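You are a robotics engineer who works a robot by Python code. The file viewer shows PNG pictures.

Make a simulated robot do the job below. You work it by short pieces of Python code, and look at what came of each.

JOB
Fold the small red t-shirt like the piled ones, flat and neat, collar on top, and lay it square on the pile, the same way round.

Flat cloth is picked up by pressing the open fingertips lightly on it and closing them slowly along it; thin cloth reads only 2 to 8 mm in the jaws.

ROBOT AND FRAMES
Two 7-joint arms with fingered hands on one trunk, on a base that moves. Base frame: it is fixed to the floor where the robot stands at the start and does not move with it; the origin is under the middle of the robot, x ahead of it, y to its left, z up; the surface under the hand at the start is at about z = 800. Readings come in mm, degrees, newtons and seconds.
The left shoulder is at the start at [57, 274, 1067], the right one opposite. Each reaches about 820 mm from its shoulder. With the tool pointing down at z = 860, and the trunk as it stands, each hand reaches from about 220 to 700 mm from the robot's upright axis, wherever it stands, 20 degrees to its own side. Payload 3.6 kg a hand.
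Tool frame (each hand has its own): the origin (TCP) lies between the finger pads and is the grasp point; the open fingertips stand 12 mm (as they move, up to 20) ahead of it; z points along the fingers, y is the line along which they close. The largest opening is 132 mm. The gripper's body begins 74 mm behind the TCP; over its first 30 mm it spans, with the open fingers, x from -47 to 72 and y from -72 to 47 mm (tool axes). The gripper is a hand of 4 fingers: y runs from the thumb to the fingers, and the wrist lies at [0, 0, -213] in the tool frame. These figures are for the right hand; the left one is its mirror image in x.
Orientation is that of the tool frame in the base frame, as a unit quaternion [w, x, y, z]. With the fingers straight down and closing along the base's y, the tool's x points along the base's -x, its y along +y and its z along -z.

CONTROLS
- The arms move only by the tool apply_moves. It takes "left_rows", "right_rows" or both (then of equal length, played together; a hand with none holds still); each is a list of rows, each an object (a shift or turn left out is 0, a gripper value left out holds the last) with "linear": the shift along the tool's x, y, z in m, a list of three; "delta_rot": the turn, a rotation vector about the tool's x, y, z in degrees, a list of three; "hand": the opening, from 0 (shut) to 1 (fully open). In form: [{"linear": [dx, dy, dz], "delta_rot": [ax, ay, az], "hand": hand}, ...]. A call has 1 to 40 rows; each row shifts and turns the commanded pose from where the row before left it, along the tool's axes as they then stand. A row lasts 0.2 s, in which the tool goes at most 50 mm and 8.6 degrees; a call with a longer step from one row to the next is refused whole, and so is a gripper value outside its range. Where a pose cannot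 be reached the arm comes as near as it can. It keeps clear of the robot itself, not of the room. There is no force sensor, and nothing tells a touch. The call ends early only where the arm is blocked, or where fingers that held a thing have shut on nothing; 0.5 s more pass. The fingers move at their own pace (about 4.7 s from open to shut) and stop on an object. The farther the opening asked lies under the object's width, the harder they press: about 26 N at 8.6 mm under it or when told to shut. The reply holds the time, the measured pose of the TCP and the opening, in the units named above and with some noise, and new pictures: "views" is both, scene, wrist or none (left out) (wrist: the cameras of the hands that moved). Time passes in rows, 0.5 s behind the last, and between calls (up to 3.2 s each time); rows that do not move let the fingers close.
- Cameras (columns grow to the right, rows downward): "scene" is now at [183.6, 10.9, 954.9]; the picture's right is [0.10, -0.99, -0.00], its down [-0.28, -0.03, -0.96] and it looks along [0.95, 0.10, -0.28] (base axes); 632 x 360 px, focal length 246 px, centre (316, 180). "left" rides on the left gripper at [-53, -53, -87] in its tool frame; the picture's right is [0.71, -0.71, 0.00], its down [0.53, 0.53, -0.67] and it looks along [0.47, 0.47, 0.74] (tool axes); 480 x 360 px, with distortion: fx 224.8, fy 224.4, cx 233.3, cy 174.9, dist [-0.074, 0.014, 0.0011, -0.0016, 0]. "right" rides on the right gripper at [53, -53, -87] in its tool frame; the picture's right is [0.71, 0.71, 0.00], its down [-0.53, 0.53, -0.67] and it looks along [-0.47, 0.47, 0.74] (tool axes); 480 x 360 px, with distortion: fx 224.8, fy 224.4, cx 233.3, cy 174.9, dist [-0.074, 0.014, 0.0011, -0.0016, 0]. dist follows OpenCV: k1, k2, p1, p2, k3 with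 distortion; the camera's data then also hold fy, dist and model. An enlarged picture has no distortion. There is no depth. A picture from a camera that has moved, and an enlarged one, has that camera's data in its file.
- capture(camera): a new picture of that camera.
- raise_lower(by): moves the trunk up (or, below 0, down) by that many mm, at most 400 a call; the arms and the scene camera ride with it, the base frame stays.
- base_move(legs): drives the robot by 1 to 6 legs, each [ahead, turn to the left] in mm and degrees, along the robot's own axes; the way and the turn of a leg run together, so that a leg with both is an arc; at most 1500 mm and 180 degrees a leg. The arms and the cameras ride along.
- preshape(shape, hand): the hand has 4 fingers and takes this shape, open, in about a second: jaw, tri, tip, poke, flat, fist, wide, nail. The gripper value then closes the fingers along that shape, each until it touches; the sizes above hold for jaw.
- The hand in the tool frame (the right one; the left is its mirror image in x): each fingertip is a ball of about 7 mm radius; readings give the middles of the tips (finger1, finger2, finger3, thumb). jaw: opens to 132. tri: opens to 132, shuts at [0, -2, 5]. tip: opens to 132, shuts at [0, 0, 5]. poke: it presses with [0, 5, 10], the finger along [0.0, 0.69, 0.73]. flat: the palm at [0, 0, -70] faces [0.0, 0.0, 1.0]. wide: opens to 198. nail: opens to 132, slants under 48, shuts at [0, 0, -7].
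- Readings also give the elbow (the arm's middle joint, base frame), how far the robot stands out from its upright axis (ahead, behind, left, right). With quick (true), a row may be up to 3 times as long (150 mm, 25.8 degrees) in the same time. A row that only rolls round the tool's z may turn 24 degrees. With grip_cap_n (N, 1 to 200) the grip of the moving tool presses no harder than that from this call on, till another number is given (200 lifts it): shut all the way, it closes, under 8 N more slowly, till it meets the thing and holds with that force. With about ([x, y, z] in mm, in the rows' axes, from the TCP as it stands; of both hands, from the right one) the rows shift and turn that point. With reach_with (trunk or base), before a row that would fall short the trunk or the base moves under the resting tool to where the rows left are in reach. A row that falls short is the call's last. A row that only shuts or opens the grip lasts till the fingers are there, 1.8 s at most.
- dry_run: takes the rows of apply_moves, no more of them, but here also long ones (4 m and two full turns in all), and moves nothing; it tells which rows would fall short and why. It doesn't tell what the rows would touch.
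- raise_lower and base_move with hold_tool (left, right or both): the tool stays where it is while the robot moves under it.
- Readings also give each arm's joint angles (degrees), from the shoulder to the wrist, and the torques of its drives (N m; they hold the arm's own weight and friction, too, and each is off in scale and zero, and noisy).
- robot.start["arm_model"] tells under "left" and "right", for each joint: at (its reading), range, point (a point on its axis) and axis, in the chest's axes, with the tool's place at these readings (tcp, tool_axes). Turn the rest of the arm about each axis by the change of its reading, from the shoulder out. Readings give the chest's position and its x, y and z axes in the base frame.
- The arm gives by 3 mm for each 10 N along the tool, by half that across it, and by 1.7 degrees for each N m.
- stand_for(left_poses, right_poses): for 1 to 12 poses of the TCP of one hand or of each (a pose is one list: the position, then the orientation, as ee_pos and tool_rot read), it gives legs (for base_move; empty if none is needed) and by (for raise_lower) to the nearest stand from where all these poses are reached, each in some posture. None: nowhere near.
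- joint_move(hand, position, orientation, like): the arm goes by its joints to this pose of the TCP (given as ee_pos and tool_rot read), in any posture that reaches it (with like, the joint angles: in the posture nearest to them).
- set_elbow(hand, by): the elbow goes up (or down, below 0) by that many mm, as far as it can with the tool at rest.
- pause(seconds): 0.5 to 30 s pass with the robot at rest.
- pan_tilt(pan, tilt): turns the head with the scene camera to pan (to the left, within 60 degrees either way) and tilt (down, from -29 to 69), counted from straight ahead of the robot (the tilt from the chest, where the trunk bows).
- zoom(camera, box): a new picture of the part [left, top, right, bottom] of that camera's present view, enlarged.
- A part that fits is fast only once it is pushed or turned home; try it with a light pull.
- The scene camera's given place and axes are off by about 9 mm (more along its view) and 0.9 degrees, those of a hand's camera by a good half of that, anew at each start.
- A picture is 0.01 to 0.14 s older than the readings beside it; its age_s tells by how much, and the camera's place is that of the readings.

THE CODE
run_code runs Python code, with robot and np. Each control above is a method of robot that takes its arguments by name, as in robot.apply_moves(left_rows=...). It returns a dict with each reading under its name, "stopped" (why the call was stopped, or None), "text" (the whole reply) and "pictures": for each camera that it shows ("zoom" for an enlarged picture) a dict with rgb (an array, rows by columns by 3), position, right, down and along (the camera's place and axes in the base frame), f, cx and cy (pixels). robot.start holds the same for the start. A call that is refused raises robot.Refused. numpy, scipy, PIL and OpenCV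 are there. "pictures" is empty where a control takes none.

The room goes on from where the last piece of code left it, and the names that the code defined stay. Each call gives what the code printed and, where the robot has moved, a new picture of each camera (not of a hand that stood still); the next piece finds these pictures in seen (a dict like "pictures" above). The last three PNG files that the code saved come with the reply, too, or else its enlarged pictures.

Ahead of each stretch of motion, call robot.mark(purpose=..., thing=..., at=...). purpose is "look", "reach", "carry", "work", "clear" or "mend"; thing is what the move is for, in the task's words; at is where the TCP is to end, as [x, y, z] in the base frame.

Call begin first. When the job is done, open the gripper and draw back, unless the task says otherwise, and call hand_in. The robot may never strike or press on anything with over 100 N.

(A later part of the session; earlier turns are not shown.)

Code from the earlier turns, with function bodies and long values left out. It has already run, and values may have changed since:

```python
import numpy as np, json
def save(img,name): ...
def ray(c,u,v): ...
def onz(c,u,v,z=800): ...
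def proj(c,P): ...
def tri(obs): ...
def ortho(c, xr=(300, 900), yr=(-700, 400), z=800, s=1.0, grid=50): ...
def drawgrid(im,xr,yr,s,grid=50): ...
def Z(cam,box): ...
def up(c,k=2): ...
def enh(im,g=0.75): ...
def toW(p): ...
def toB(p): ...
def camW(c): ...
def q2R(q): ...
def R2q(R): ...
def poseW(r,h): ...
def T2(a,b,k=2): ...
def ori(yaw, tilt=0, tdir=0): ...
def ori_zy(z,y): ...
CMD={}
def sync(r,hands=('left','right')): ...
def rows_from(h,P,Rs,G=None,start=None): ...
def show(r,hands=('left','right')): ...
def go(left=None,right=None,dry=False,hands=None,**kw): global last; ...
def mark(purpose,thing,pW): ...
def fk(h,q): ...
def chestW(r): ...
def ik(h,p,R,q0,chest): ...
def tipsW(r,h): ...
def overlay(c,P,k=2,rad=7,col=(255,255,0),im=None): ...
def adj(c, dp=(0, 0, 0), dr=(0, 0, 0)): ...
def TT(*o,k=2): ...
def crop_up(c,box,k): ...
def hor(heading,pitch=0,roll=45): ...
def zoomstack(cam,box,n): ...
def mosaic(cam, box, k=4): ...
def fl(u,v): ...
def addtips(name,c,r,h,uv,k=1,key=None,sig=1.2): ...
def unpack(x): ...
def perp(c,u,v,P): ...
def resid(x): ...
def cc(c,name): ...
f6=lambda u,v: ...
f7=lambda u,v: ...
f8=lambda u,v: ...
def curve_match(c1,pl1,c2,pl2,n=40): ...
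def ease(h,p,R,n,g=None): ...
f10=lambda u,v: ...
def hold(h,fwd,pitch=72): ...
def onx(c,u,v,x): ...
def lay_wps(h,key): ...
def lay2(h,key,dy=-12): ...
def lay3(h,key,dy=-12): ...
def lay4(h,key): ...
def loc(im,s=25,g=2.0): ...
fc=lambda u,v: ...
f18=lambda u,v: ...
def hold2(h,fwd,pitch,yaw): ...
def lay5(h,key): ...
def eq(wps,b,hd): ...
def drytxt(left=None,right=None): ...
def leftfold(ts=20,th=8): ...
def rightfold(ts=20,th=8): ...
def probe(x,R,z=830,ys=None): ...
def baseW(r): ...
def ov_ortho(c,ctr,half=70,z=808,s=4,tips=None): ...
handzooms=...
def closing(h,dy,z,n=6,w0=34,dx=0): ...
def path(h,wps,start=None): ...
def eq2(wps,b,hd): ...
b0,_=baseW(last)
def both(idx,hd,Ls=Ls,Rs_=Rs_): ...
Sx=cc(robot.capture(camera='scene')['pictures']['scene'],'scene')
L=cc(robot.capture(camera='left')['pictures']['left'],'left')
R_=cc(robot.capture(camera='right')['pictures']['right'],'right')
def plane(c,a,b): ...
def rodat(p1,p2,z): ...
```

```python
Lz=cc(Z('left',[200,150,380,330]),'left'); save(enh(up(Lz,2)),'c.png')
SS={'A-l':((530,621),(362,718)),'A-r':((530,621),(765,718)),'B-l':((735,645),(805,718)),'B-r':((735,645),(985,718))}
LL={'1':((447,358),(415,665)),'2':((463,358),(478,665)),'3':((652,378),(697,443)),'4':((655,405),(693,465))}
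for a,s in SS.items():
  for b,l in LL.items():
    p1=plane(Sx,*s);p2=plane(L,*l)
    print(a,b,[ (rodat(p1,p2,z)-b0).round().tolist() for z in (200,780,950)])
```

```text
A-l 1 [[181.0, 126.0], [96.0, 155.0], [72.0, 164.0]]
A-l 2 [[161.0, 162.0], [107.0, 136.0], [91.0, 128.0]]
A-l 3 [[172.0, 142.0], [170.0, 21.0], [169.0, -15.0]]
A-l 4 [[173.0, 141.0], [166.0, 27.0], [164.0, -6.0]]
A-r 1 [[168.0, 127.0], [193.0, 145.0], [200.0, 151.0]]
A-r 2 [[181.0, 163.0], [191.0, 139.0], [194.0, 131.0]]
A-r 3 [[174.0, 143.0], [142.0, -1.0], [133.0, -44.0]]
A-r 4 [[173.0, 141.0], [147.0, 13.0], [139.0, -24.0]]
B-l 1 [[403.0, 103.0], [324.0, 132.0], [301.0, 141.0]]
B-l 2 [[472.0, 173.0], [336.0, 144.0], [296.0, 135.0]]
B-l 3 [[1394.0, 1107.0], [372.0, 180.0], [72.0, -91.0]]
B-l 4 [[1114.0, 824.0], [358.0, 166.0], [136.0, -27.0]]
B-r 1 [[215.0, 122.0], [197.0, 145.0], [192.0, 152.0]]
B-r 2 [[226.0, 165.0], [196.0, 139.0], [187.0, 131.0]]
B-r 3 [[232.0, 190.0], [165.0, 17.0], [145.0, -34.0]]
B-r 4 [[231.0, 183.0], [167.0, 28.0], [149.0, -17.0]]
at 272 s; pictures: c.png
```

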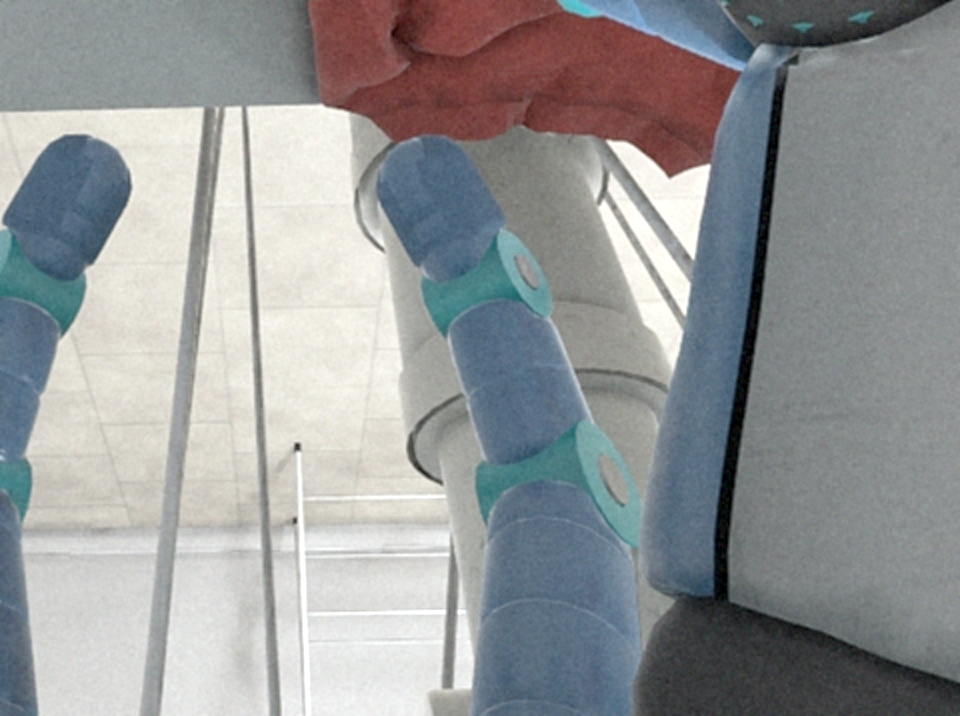

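```python
mark('reach','red t-shirt, right side',(610,-163,850))
r=robot.base_move(legs=[[0,-28]],hold_tool='right'); last=r; sync(r); show(r); print(baseW(r))
Lw=[(7,(545,-125,915),ori(128,6,-30),34),(6,(608,-163,852),ori(135,8,-30),34)]
Rw=[(7,(322,-222,885),ori(250),34),(6,(304,-213,858),ori(246),34)]
t=drytxt(Lw,Rw); print(t)
if 'every row' in t and not r['stopped']:
    r=go(left=Lw,right=Rw)
    Lc,Rc=handzooms('a.png')
    save(np.hstack([ov_ortho(Lc,(608,-163),70,806,4,tipsW(r,'left')),ov_ortho(Rc,(304,-213),70,812,4,tipsW(r,'right'))]),'b.png')
```

```text
t 276.7 stopped None
left p [373.9 -23.6 924.8] err [0. 0. 0.] z [-0.01  0.   -1.  ] y [-0.3   0.95  0.  ] w 59.5 q [76.0, 34.0, -74.0, 120.0, -100.0, 90.0, 49.0] elb [ 499.  237. 1145.]
right p [ 342.1 -234.   898.5] err [0. 0. 0.] z [ 0.  0. -1.] y [-0.26 -0.97 -0.  ] w 33.7 q [92.0, 46.0, -99.0, 117.0, -93.0, 65.0, -8.0] elb [ 214. -462. 1238.]
chest [  54.   25. 1180.]
(array([50.5, 29.3]), np.float64(-21.6))
every row is in reach
left 13 rows, max step 36.2 mm 3.1 deg
right 13 rows, max step 6.5 mm 0.7 deg
t 280.3 stopped None
left p [ 607.8 -163.4  853.5] err [-0.2 -0.4  1.5] z [ 0.12 -0.07 -0.99] y [-0.7   0.7  -0.13] w 33.2 q [80.0, 8.0, -74.0, 39.0, -104.0, 73.0, 24.0] elb [ 446.  102. 1123.]
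right p [ 304.2 -212.5  858.2] err [0.2 0.5 0.2] z [ 0.  0. -1.] y [-0.4  -0.92 -0.  ] w 33.7 q [87.0, 43.0, -102.0, 122.0, -103.0, 64.0, 12.0] elb [ 223. -456. 1207.]
chest [  54.   24. 1180.]
at 280 s; pictures: scene, right, left, a.png, b.png
```

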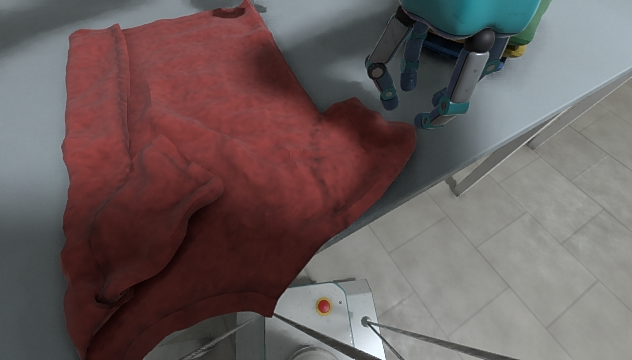

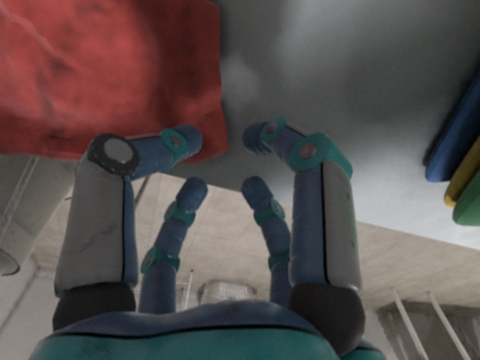

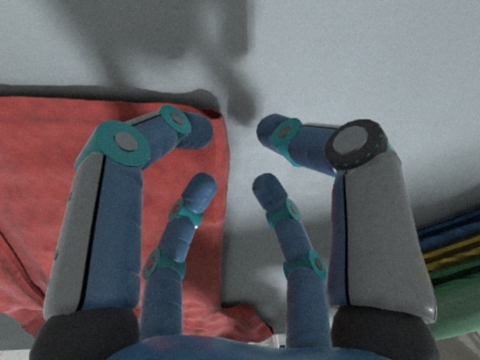

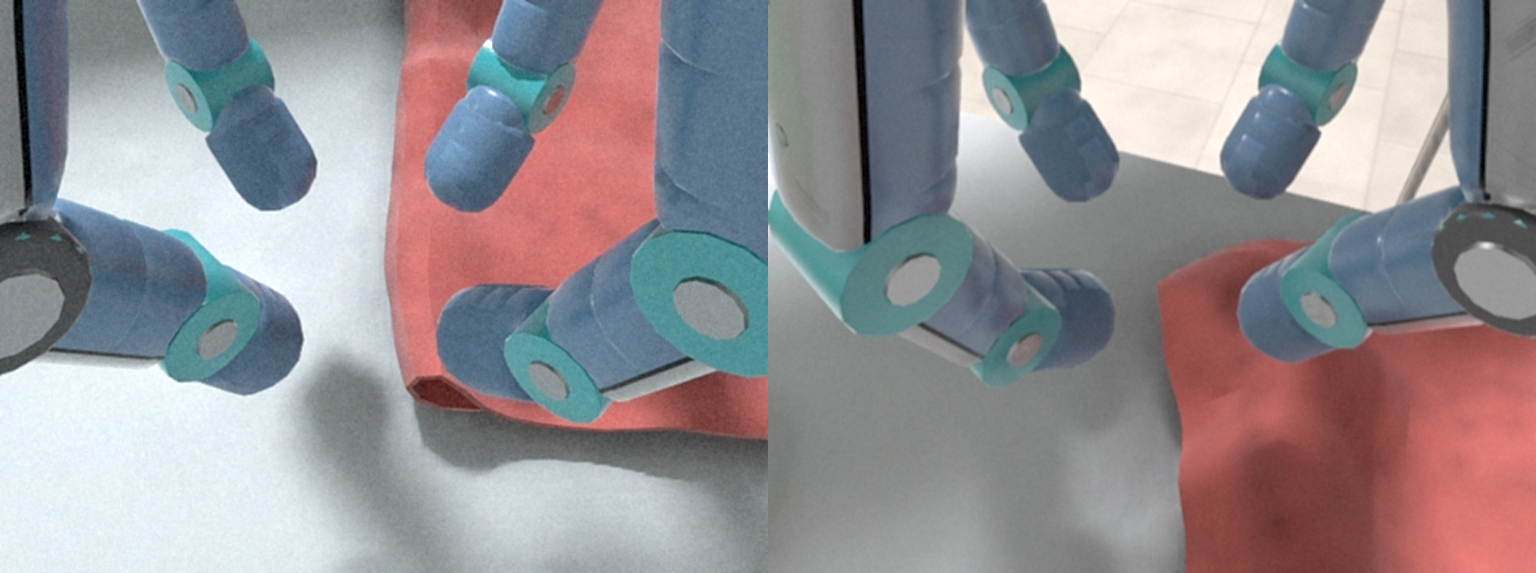

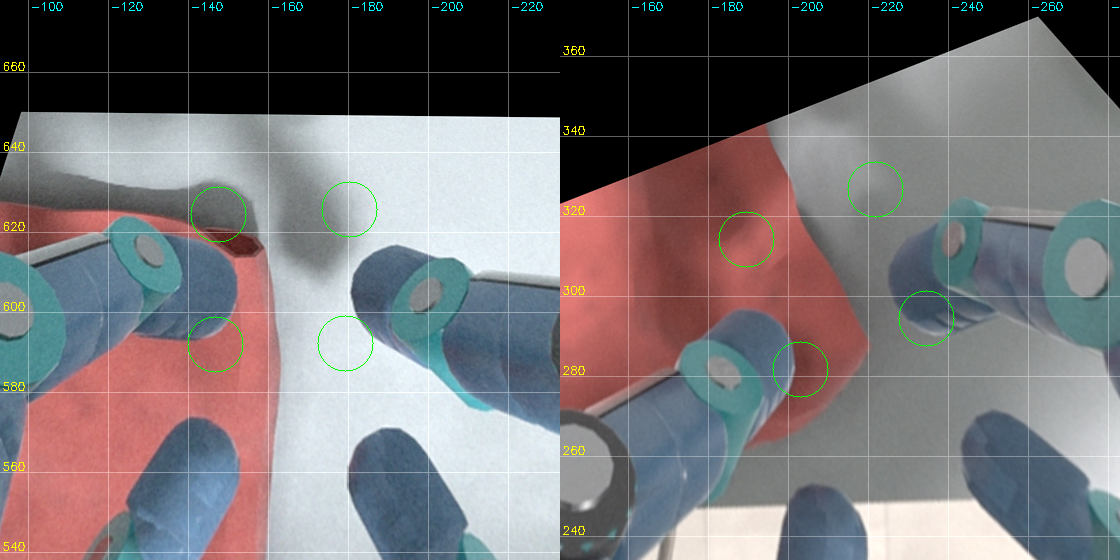

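```python
Lw=[(3,(590,-160,834),ori(135,3,-40),34),(4,(588,-159,815),ori(135,2,-40),34)]
Rw=[(3,(305,-211,836),ori(246),34),(4,(305,-210,814.5),ori(246),34)]
t=drytxt(Lw,Rw); print(t)
if 'every row' in t:
    mark('reach','red t-shirt, right side',(588,-159,815))
    r=go(left=Lw,right=Rw)
    Lc,Rc=handzooms('a.png'); print(tipsW(r,'left').round(1),tipsW(r,'right').round(1))
```

```text
every row is in reach
left 7 rows, max step 10.4 mm 1.7 deg
right 7 rows, max step 8.0 mm 0.0 deg
t 282.2 stopped None
left p [ 587.9 -159.4  818.4] err [-0.1 -0.4  3.4] z [ 0.03 -0.03 -1.  ] y [-0.71  0.71 -0.04] w 33.3 q [78.0, 1.0, -73.0, 26.0, -101.0, 74.0, 17.0] elb [ 423.   77. 1106.]
right p [ 305.  -209.1  817.3] err [0.  0.9 2.8] z [-0.    0.01 -1.  ] y [-0.4  -0.92 -0.01] w 34.2 q [84.0, 39.0, -105.0, 118.0, -108.0, 60.0, 12.0] elb [ 229. -448. 1179.]
chest [  53.   25. 1178.]
[[ 603.9 -143.6  813.2]
 [ 572.3 -143.5  812.9]
 [ 571.7 -175.2  813.4]
 [ 605.4 -176.4  814.6]] [[ 327.3 -218.5  811.7]
 [ 295.2 -231.2  810.3]
 [ 284.5 -200.1  812.5]
 [ 314.1 -187.2  813.3]]
at 282 s; pictures: scene, right, left, a.png
```

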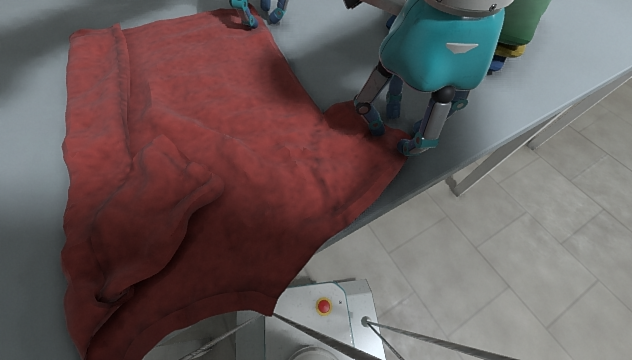

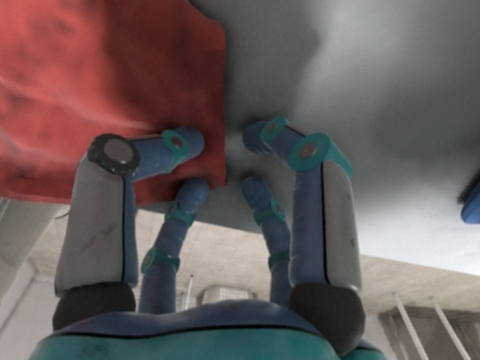

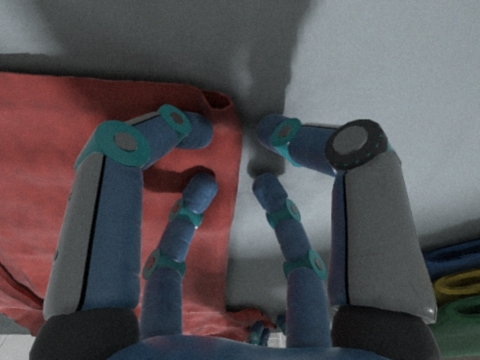

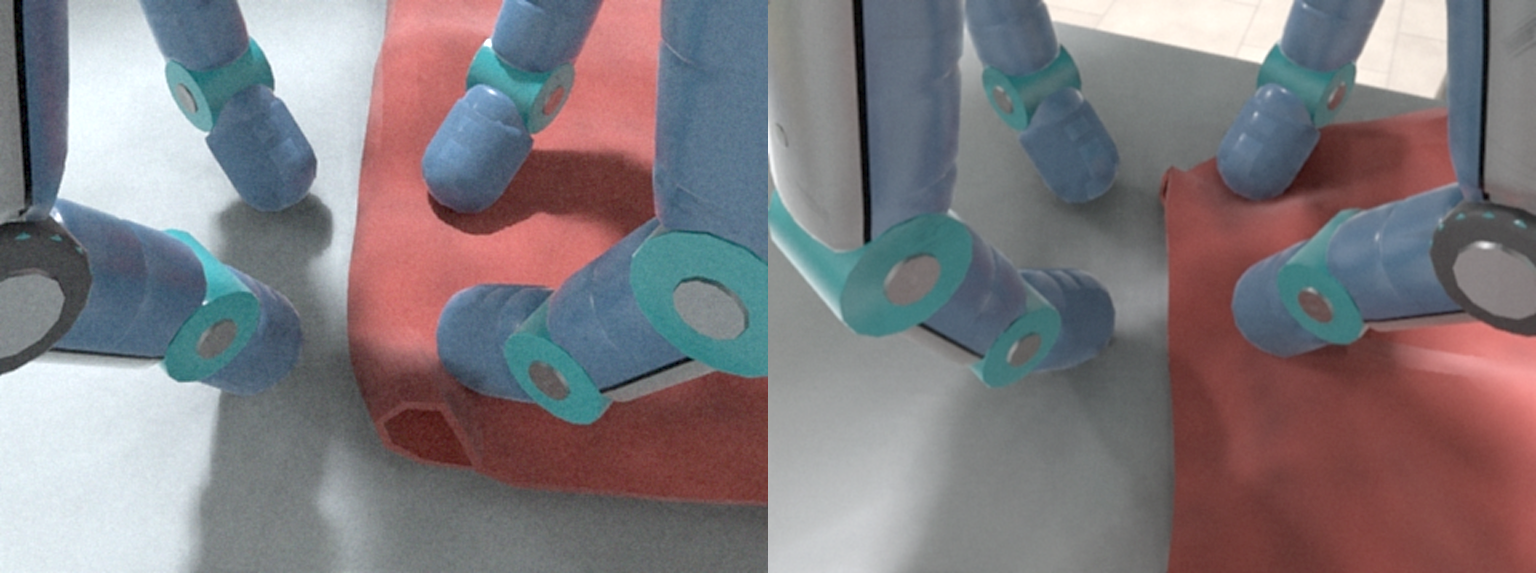

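```python
mark('reach','red t-shirt, right side',(588,-150,815))
r=go(left=[(6,(588,-150,815),None,0),(2,(588,-150,815),None,0)],right=[(6,(302,-202,814.7),None,0),(2,(302,-202,814.7),None,0)])
Lc,Rc=handzooms('a.png')
```

```text
left 8 rows, max step 2.5 mm 0.0 deg
right 8 rows, max step 2.4 mm 0.0 deg
t 284.3 stopped None
left p [ 587.8 -151.3  818.9] err [-0.2 -1.3  3.9] z [ 0.03 -0.03 -1.  ] y [-0.71  0.71 -0.04] w 0.0 q [77.0, 5.0, -74.0, 34.0, -102.0, 75.0, 20.0] elb [ 436.   95. 1104.]
right p [ 302.6 -202.2  818.1] err [ 0.6 -0.2  3.4] z [ 0.01 -0.   -1.  ] y [-0.4  -0.92 -0.  ] w 0.9 q [84.0, 38.0, -105.0, 119.0, -109.0, 62.0, 15.0] elb [ 233. -442. 1178.]
chest [  53.   25. 1178.]
at 284 s; pictures: scene, right, left, a.png
```

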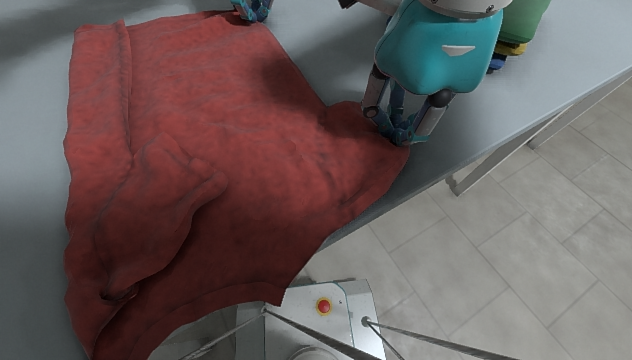

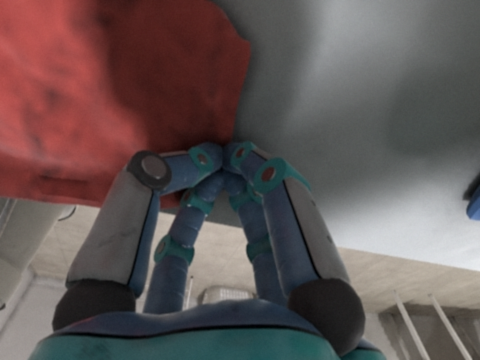

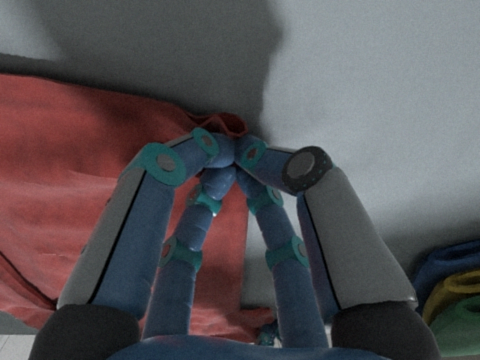

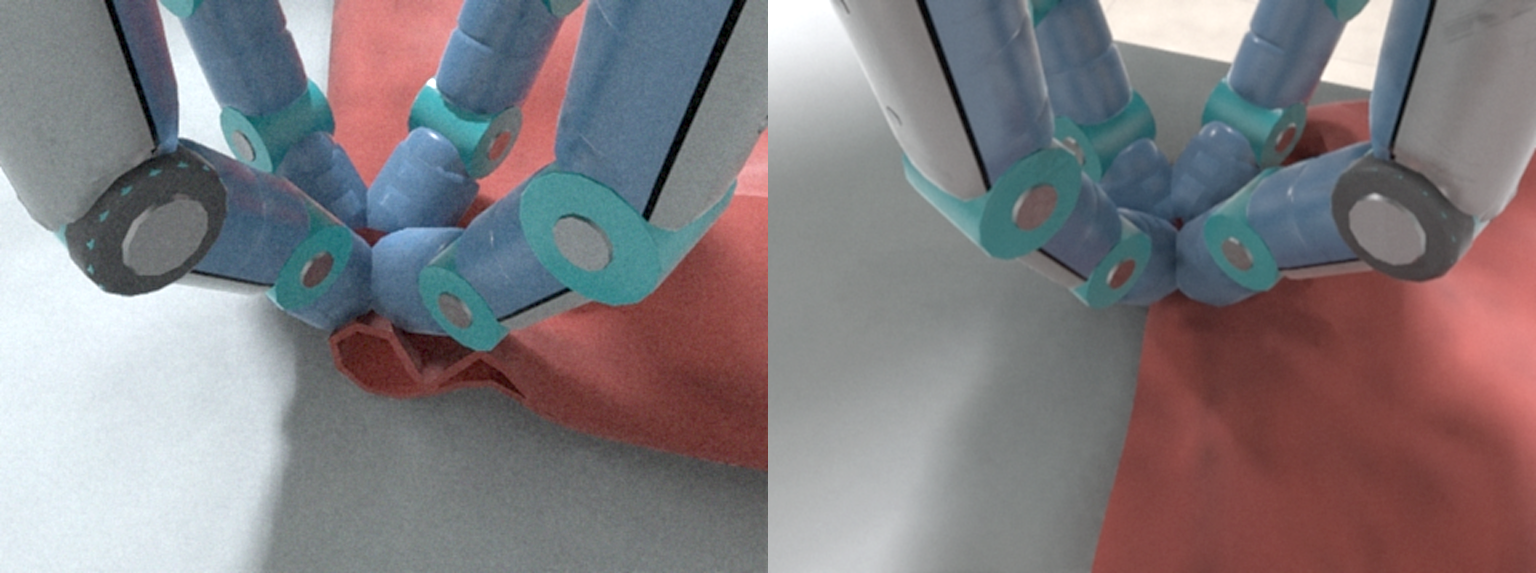

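```python
mark('work','red t-shirt, right side',(588,-138,840))
r=go(left=[(4,(588,-138,840),None,0)],right=[(4,(302,-190,841),None,0)])
Lc,Rc=handzooms('a.png')
```

```text
left 4 rows, max step 6.9 mm 0.0 deg
right 4 rows, max step 7.2 mm 0.0 deg
t 286.3 stopped None
left p [ 588.3 -137.6  840.7] err [0.3 0.4 0.7] z [ 0.03 -0.03 -1.  ] y [-0.71  0.71 -0.04] w 0.0 q [77.0, 12.0, -74.0, 46.0, -102.0, 78.0, 25.0] elb [ 457.  123. 1113.]
right p [ 301.6 -190.2  840.6] err [-0.4 -0.2 -0.4] z [ 0. -0. -1.] y [-0.4  -0.92  0.  ] w 0.9 q [86.0, 38.0, -102.0, 121.0, -106.0, 64.0, 16.0] elb [ 238. -437. 1191.]
chest [  54.   25. 1178.]
at 287 s; pictures: scene, right, left, a.png
```

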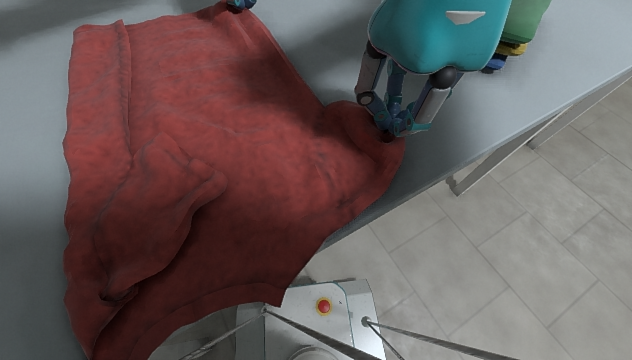

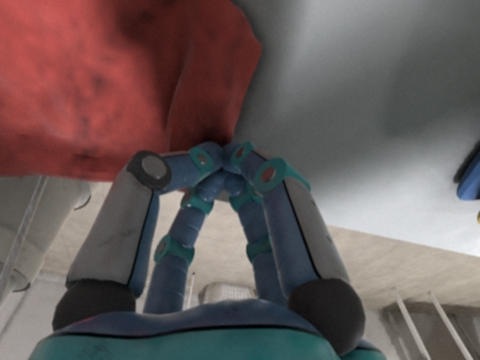

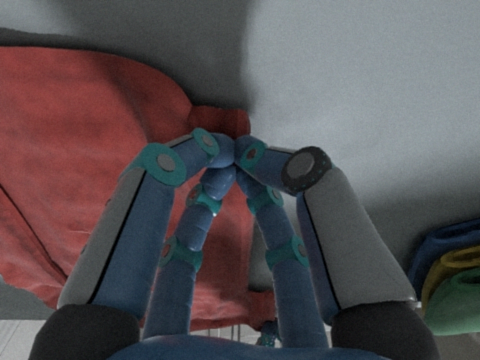

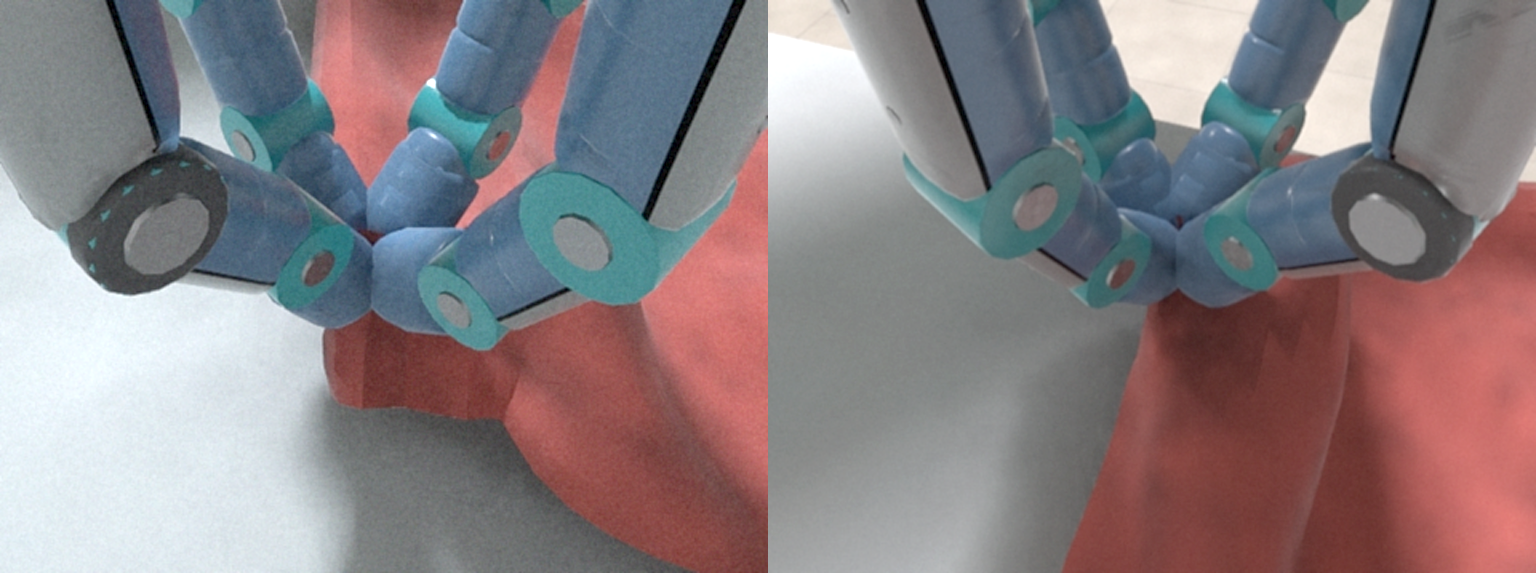

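```python
def tl(yaw,t,d): return ori(yaw,t,d)
LA=((588,-85,886),ori(135,38,-85)); RA=((306,-80,940),ori(226,16,-100))
LB=((589,-48,868),ori(135,50,-88)); RB=((309,-10,915),ori(214,26,-108))
LC=((590,-10,845),ori(135,60,-90)); RC=((312,62,850),ori(204,35,-114))
print(drytxt(left=[(8,)+LA],right=[(8,)+RA]))
for hd,b in ((5,(44,2)),(10,(44,-3)),(15,(44,-8))):
    print(hd,drytxt(left=eq2([(3,)+LA,(3,)+LB,(3,)+LC],b,hd),right=eq2([(3,)+RA,(3,)+RB,(3,)+RC],b,hd)))
```

```text
every row is in reach
5 right hand would fall short: row 9 (row 9: the arm would meet the robot's body; short by 35.0 mm and 4.0 degrees; the last pose is in reach with the trunk moved by -300.0 mm; with reach_with the robot looks for a place from which the rows are in reach)
10 left hand would fall short: row 3, 8, 9 (row 3: the arm would meet the robot's body; short by 14.0 mm and 7.0 degrees; the last pose is in reach with the trunk moved by -150.0 mm; with reach_with the robot looks for a place from which the rows are in reach) | right hand would fall short: row 8, 9 (row 8: the arm would meet the other arm; short by 11.0 mm and 1.0 degrees; another posture of the arm reaches the last pose; with reach_with the robot looks for a place from which the rows are in reach)
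15 left hand would fall short: row 2, 3, 4, 5, 6, 7, 8, 9 (row 2: the arm would meet the robot's body; short by 52.0 mm and 9.0 degrees; the last pose is in reach with the trunk moved by -200.0 mm; with reach_with the robot looks for a place from which the rows are in reach) | right hand would fall short: row 8, 9 (row 8: the arm would meet the other arm; short by 18.0 mm and 2.0 degrees; another posture of the arm reaches the last pose; with reach_with the robot looks for a place from which the rows are in reach)
at 287 s; pictures: scene
```

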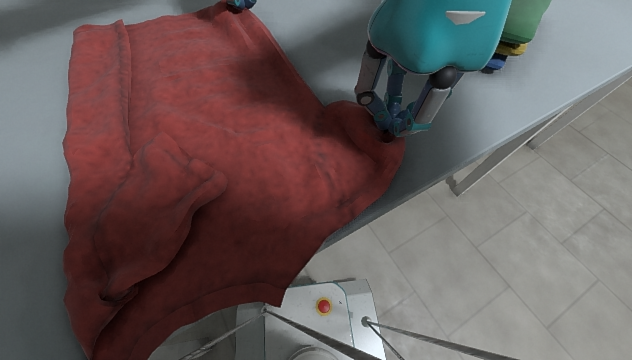

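```python
import re
def short(t): 
    return 'ok' if 'every row' in t else ' || '.join(re.findall(r'(\w+) hand would fall short: ([^;]*;[^;]*)',t).__iter__().__class__ and [a+':'+b.replace('the arm would meet','meet') for a,b in re.findall(r'(\w+) hand would fall short: ([^;]*;[^;]*)',t)])
for hd,b in ((3,(45,4)),(7,(44,0))):
  for rt,rd in ((20,-114),(28,-114),(30,-140),(35,-150)):
    for lt in (45,60):
        RB=((309,-10,915),ori(214,(16+rt)/2,(rd-100)/2)); RC=((312,55,850),ori(204,rt,rd))
        LB=((589,-48,868),ori(135,(38+lt)/2,-80)); LC=((590,-10,845),ori(135,lt,-80))
        print(hd,rt,rd,lt,short(drytxt(left=eq2([(3,)+LA,(3,)+LB,(3,)+LC],b,hd),right=eq2([(3,)+RA,(3,)+RB,(3,)+RC],b,hd))))
```

```text
3 20 -114 45 ok
3 20 -114 60 ok
3 28 -114 45 ok
3 28 -114 60 ok
3 30 -140 45 ok
3 30 -140 60 ok
3 35 -150 45 ok
3 35 -150 60 ok
7 20 -114 45 ok
7 20 -114 60 ok
7 28 -114 45 ok
7 28 -114 60 ok
7 30 -140 45 ok
7 30 -140 60 ok
7 35 -150 45 ok
7 35 -150 60 ok
at 287 s; pictures: scene
```

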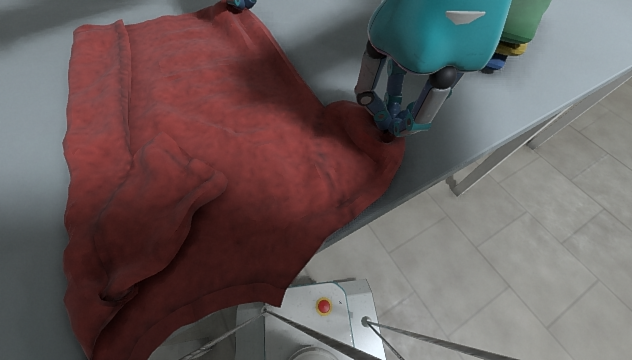

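```python
mark('work','red t-shirt, right side',RA[0])
r=go(left=[(9,)+LA+(0,)],right=[(9,)+RA+(0,)])
M=cc(mosaic('scene',[40,0,480,360],2.0),'scene'); save(enh(M['rgb'],0.6),'a.png')
```

```text
left 9 rows, max step 7.8 mm 4.1 deg
right 9 rows, max step 16.4 mm 2.8 deg
t 288.8 stopped None
left p [588.1 -84.6 885.9] err [ 0.1  0.4 -0.1] z [ 0.06 -0.62 -0.78] y [-0.69  0.54 -0.48] w 0.0 q [58.0, 43.0, -61.0, 90.0, -104.0, 49.0, 28.0] elb [ 479.  320. 1078.]
right p [305.3 -80.6 940.1] err [-0.7 -0.6  0.1] z [-0.05 -0.27 -0.96] y [-0.69 -0.69  0.23] w 0.9 q [102.0, 13.0, -90.0, 108.0, -83.0, 86.0, 46.0] elb [ 296. -294. 1242.]
chest [  54.   25. 1178.]
at 289 s; pictures: scene, right, left, a.png
```

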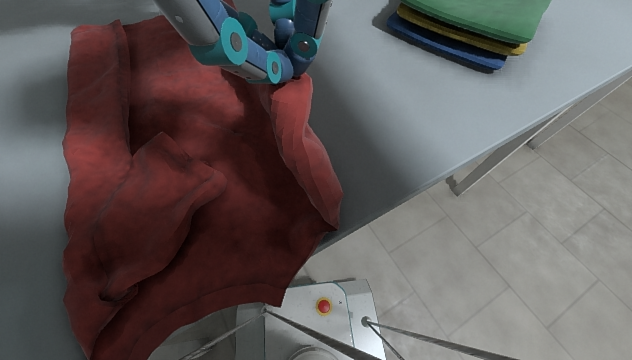

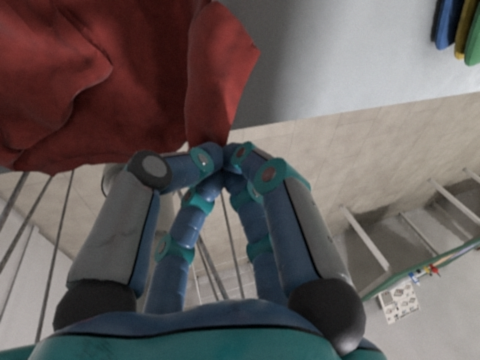

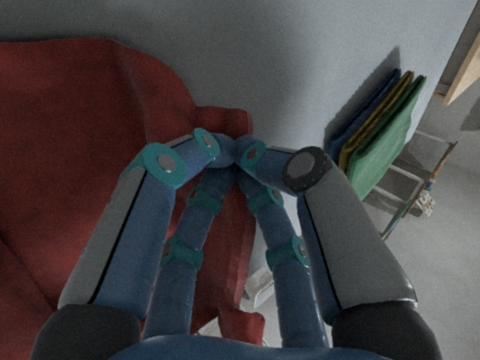

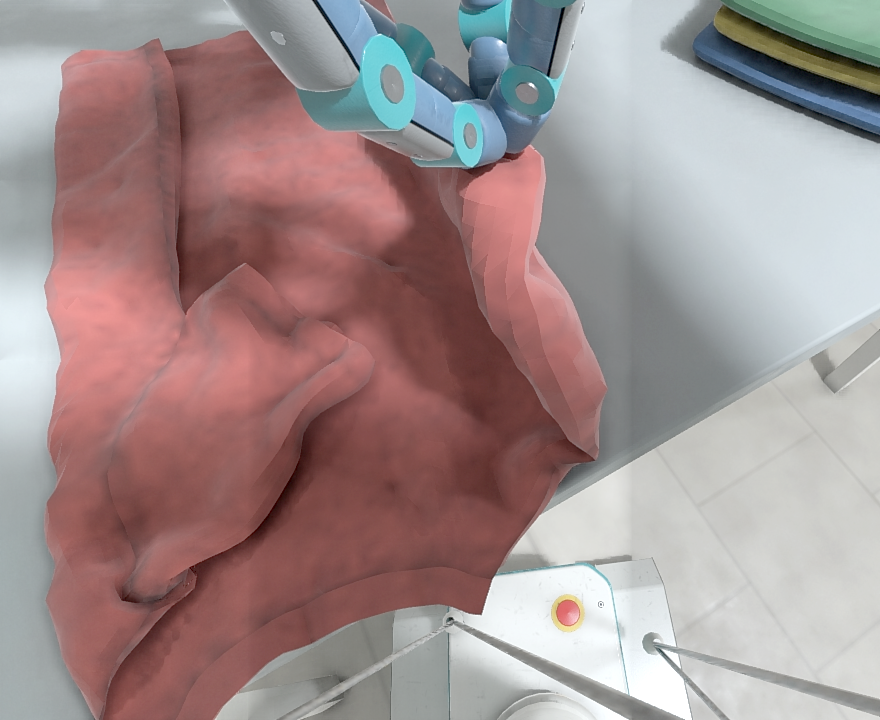

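```python
print(onz(M,597,460,812),onz(M,485,612,803))
mark('work','red t-shirt, right side',RA[0])
old=dict(CMD)
r=robot.base_move(legs=[[0,27]],hold_tool='both'); last=r; show(r); sync(r); print(baseW(r)); b0,_=baseW(r)
M=cc(mosaic('scene',[130,0,570,360],2.0),'scene'); save(enh(M['rgb'],0.6),'a.png')
save(enh(ortho(M,(180,720),(-200,200),808,1.8),0.6),'b.png')
```

```text
[233.89080159 -94.65466865 812.        ] [203.11852544 -26.53851724 803.        ]
t 293.6 stopped None
left p [585.9 -88.  886.4] err [-2.1 -3.   0.4] z [ 0.05 -0.62 -0.79] y [-0.69  0.55 -0.47] w 0.0 q [73.0, 4.0, -62.0, 46.0, -88.0, 57.0, -6.0] elb [ 361.  236. 1089.]
right p [303.8 -81.8 940. ] err [-2.2 -1.8  0. ] z [-0.05 -0.27 -0.96] y [-0.69 -0.69  0.23] w 0.9 q [98.0, 30.0, -92.0, 127.0, -82.0, 82.0, 73.0] elb [ 429. -269. 1248.]
chest [ 5.500e+01 -1.000e+00  1.178e+03]
(array([49.8, -2.2]), np.float64(5.4))
at 294 s; pictures: scene, a.png, b.png
```

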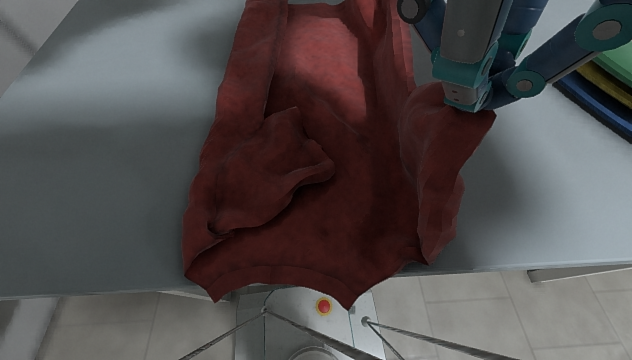

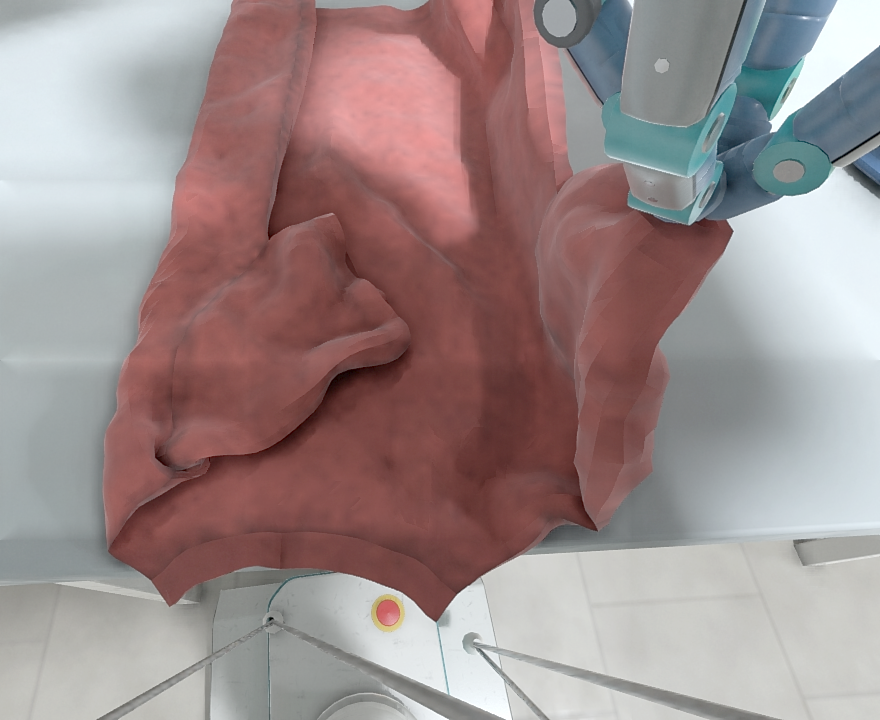

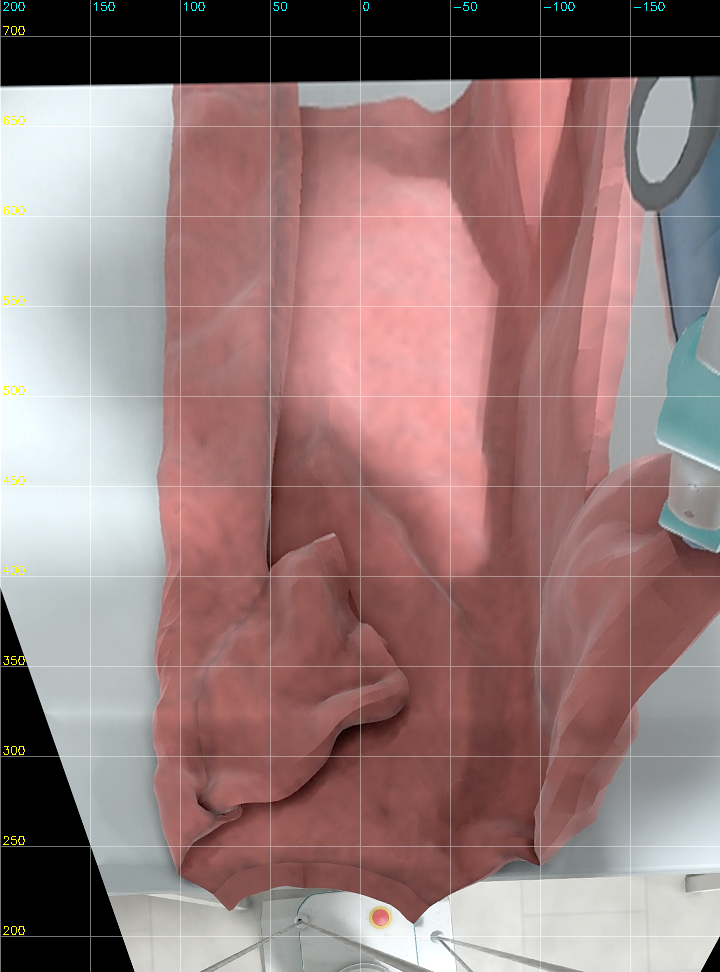

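```python
Lw=[(5,(588,-50,873),ori(135,50,-82),0),(6,(589,-18,848),ori(135,60,-82),0)]
Rw=[(5,(307,-15,918),ori(214,23,-112),0),(6,(310,42,866),ori(204,29,-122),0)]
t=drytxt(Lw,Rw);print(t)
if 'every row' in t:
    mark('work','red t-shirt, right side',(310,42,866))
    r=go(left=Lw,right=Rw)
    M=cc(mosaic('scene',[130,0,570,360],2.0),'scene'); save(enh(M['rgb'],0.6),'a.png')
    save(enh(ortho(M,(180,720),(-200,200),810,1.8),0.6),'b.png')
    L=cc(robot.capture(camera='left')['pictures']['left'],'left');R_=cc(robot.capture(camera='right')['pictures']['right'],'right')
    save(np.hstack([enh(up(L,2)),enh(up(R_,2))]),'c.png')
```

```text
every row is in reach
left 11 rows, max step 8.8 mm 2.4 deg
right 11 rows, max step 15.1 mm 2.8 deg
t 297.3 stopped None
left p [588.4 -18.5 848.4] err [-0.6 -0.5  0.4] z [ 0.12 -0.85 -0.51] y [-0.65  0.32 -0.69] w 0.0 q [54.0, 14.0, -50.0, 54.0, -77.0, 49.0, -33.0] elb [ 321.  314. 1008.]
right p [310.6  41.9 865.3] err [ 0.6 -0.1 -0.7] z [-0.26 -0.42 -0.87] y [-0.86 -0.31  0.4 ] w 1.0 q [92.0, 1.0, -96.0, 81.0, -70.0, 88.0, 75.0] elb [ 399. -134. 1166.]
chest [  55.   -0. 1178.]
at 297 s; pictures: scene, right, left, a.png, b.png, c.png
```

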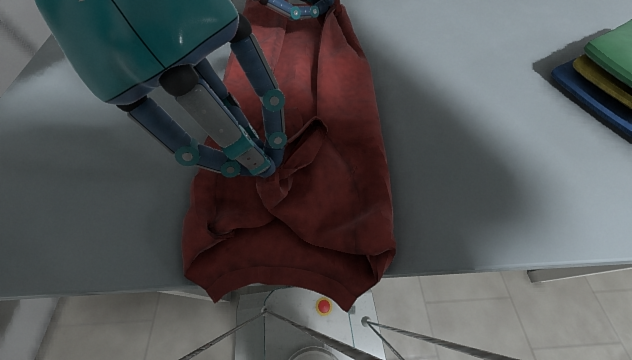

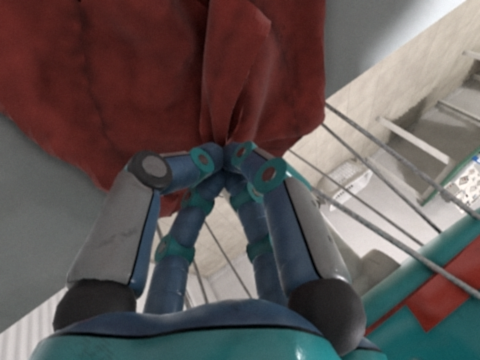

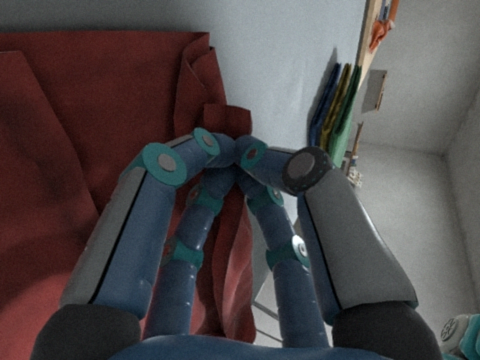

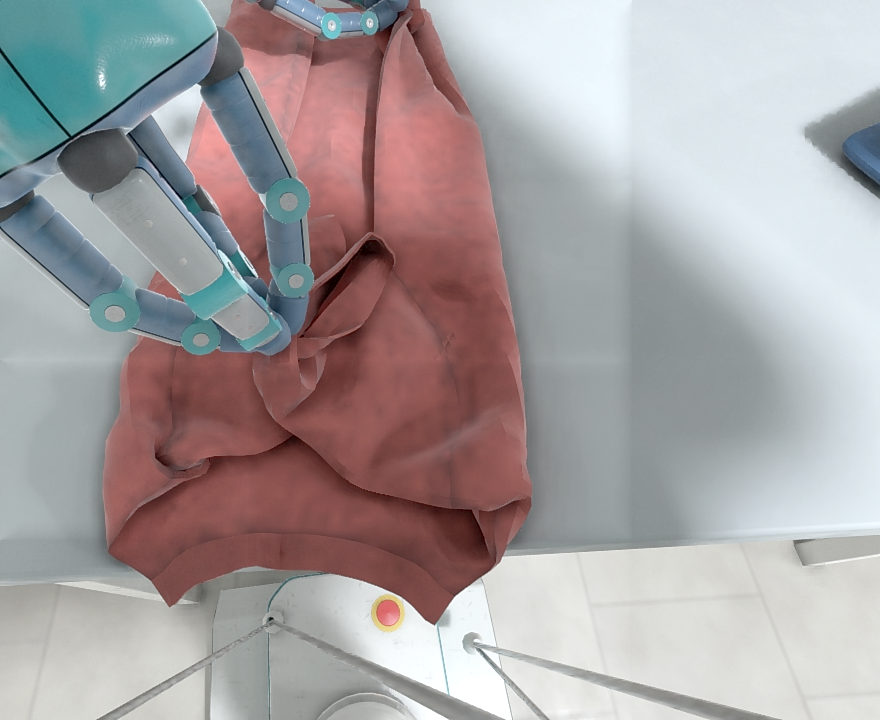

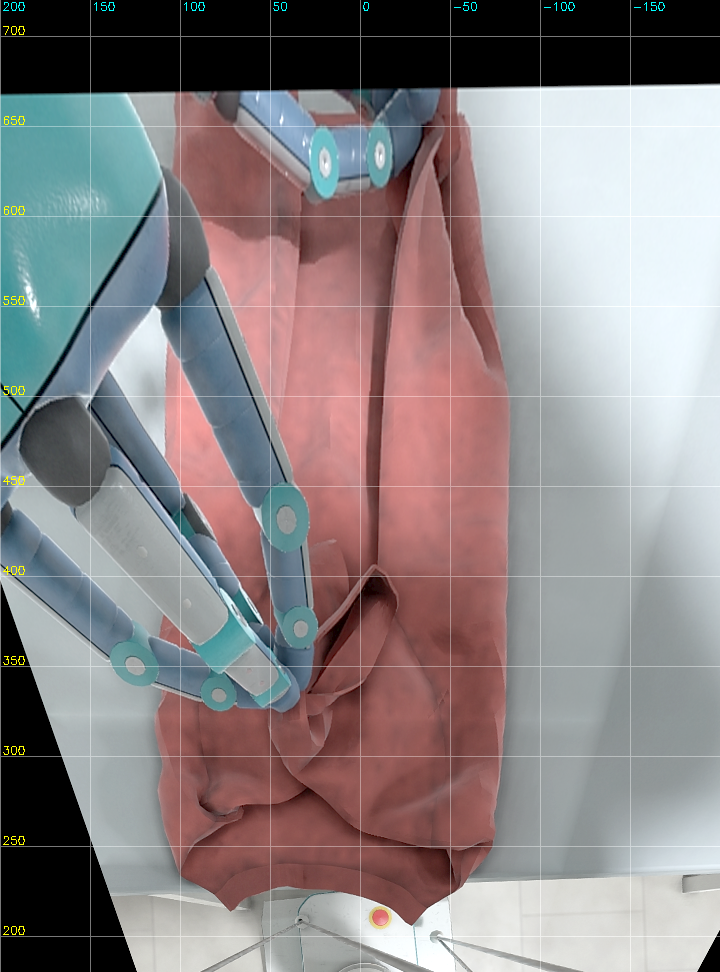

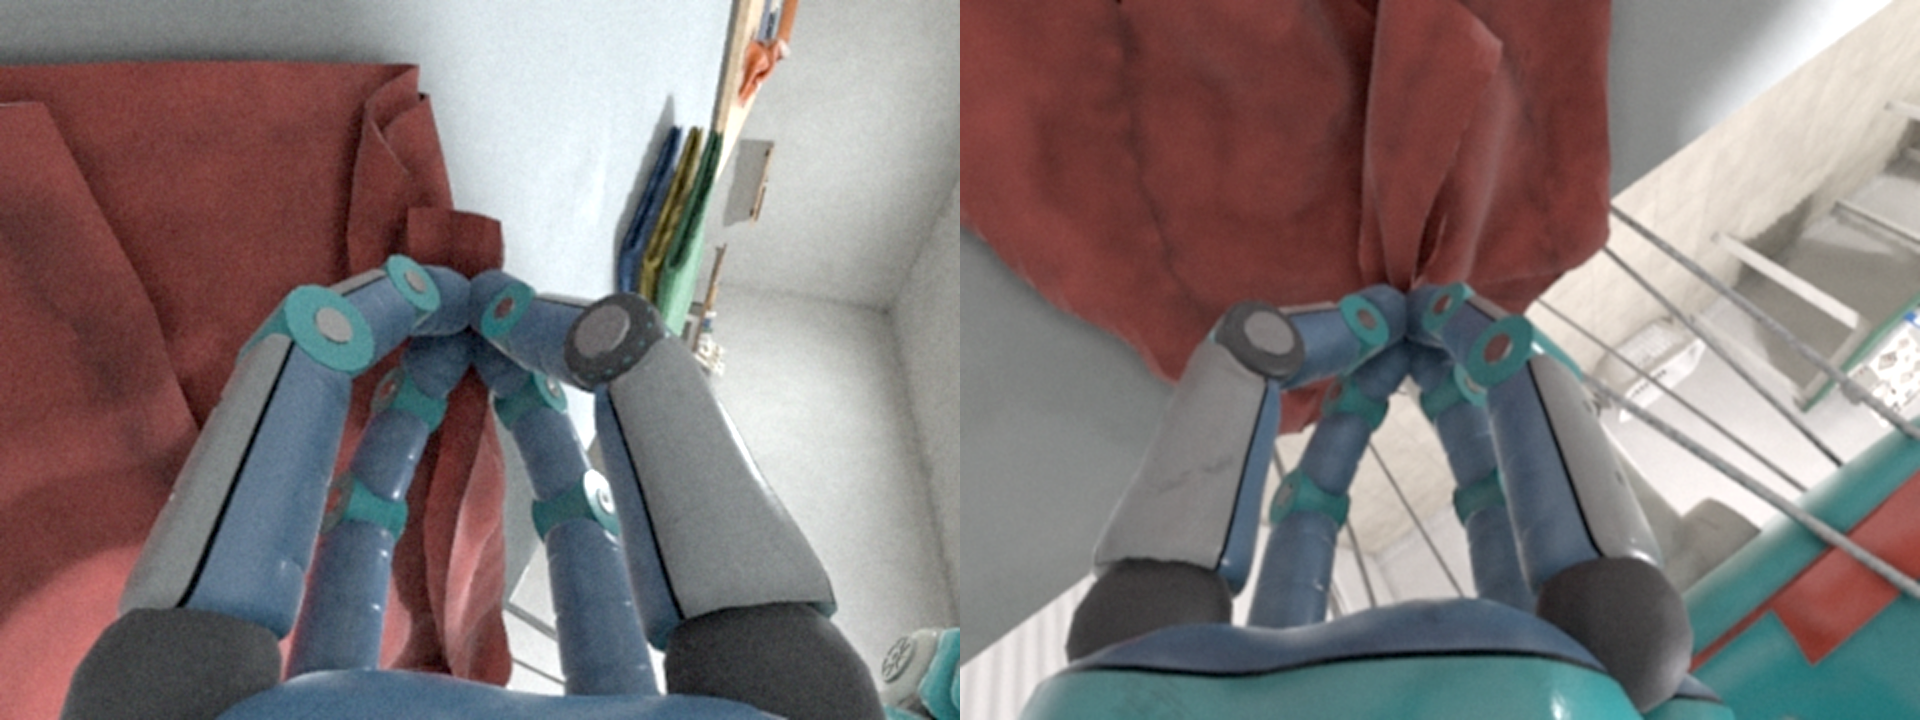

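```python
Lz=cc(Z('left',[140,10,300,130]),'left'); save(enh(up(Lz,2),0.6),'a.png')
S2=cc(Z('scene',[230,90,410,300]),'scene'); save(enh(up(S2,2),0.6),'b.png')
S3=cc(Z('scene',[280,0,400,90]),'scene'); save(enh(up(S3,2),0.6),'c.png')
for u,v in [(418,67),(428,95),(365,105),(350,250),(45,103),(408,210),(500,222)]: print(u,v,onz(L,u/2,v/2,805).round(),onz(L,u/2,v/2,830).round())
print(L['position'])
```

```text
418 67 [642. -68. 805.] [643. -34. 830.]
428 95 [634. -71. 805.] [637. -37. 830.]
365 105 [635. -42. 805.] [638. -16. 830.]
350 250 [600. -27. 805.] [612.  -4. 830.]
45 103 [645.  27. 805.] [645.  35. 830.]
408 210 [603. -54. 805.] [615. -24. 830.]
500 222 [ 579. -115.  805.] [597. -69. 830.]
[646.18549894  55.99420383 897.57347171]
at 297 s; pictures: a.png, b.png, c.png
```

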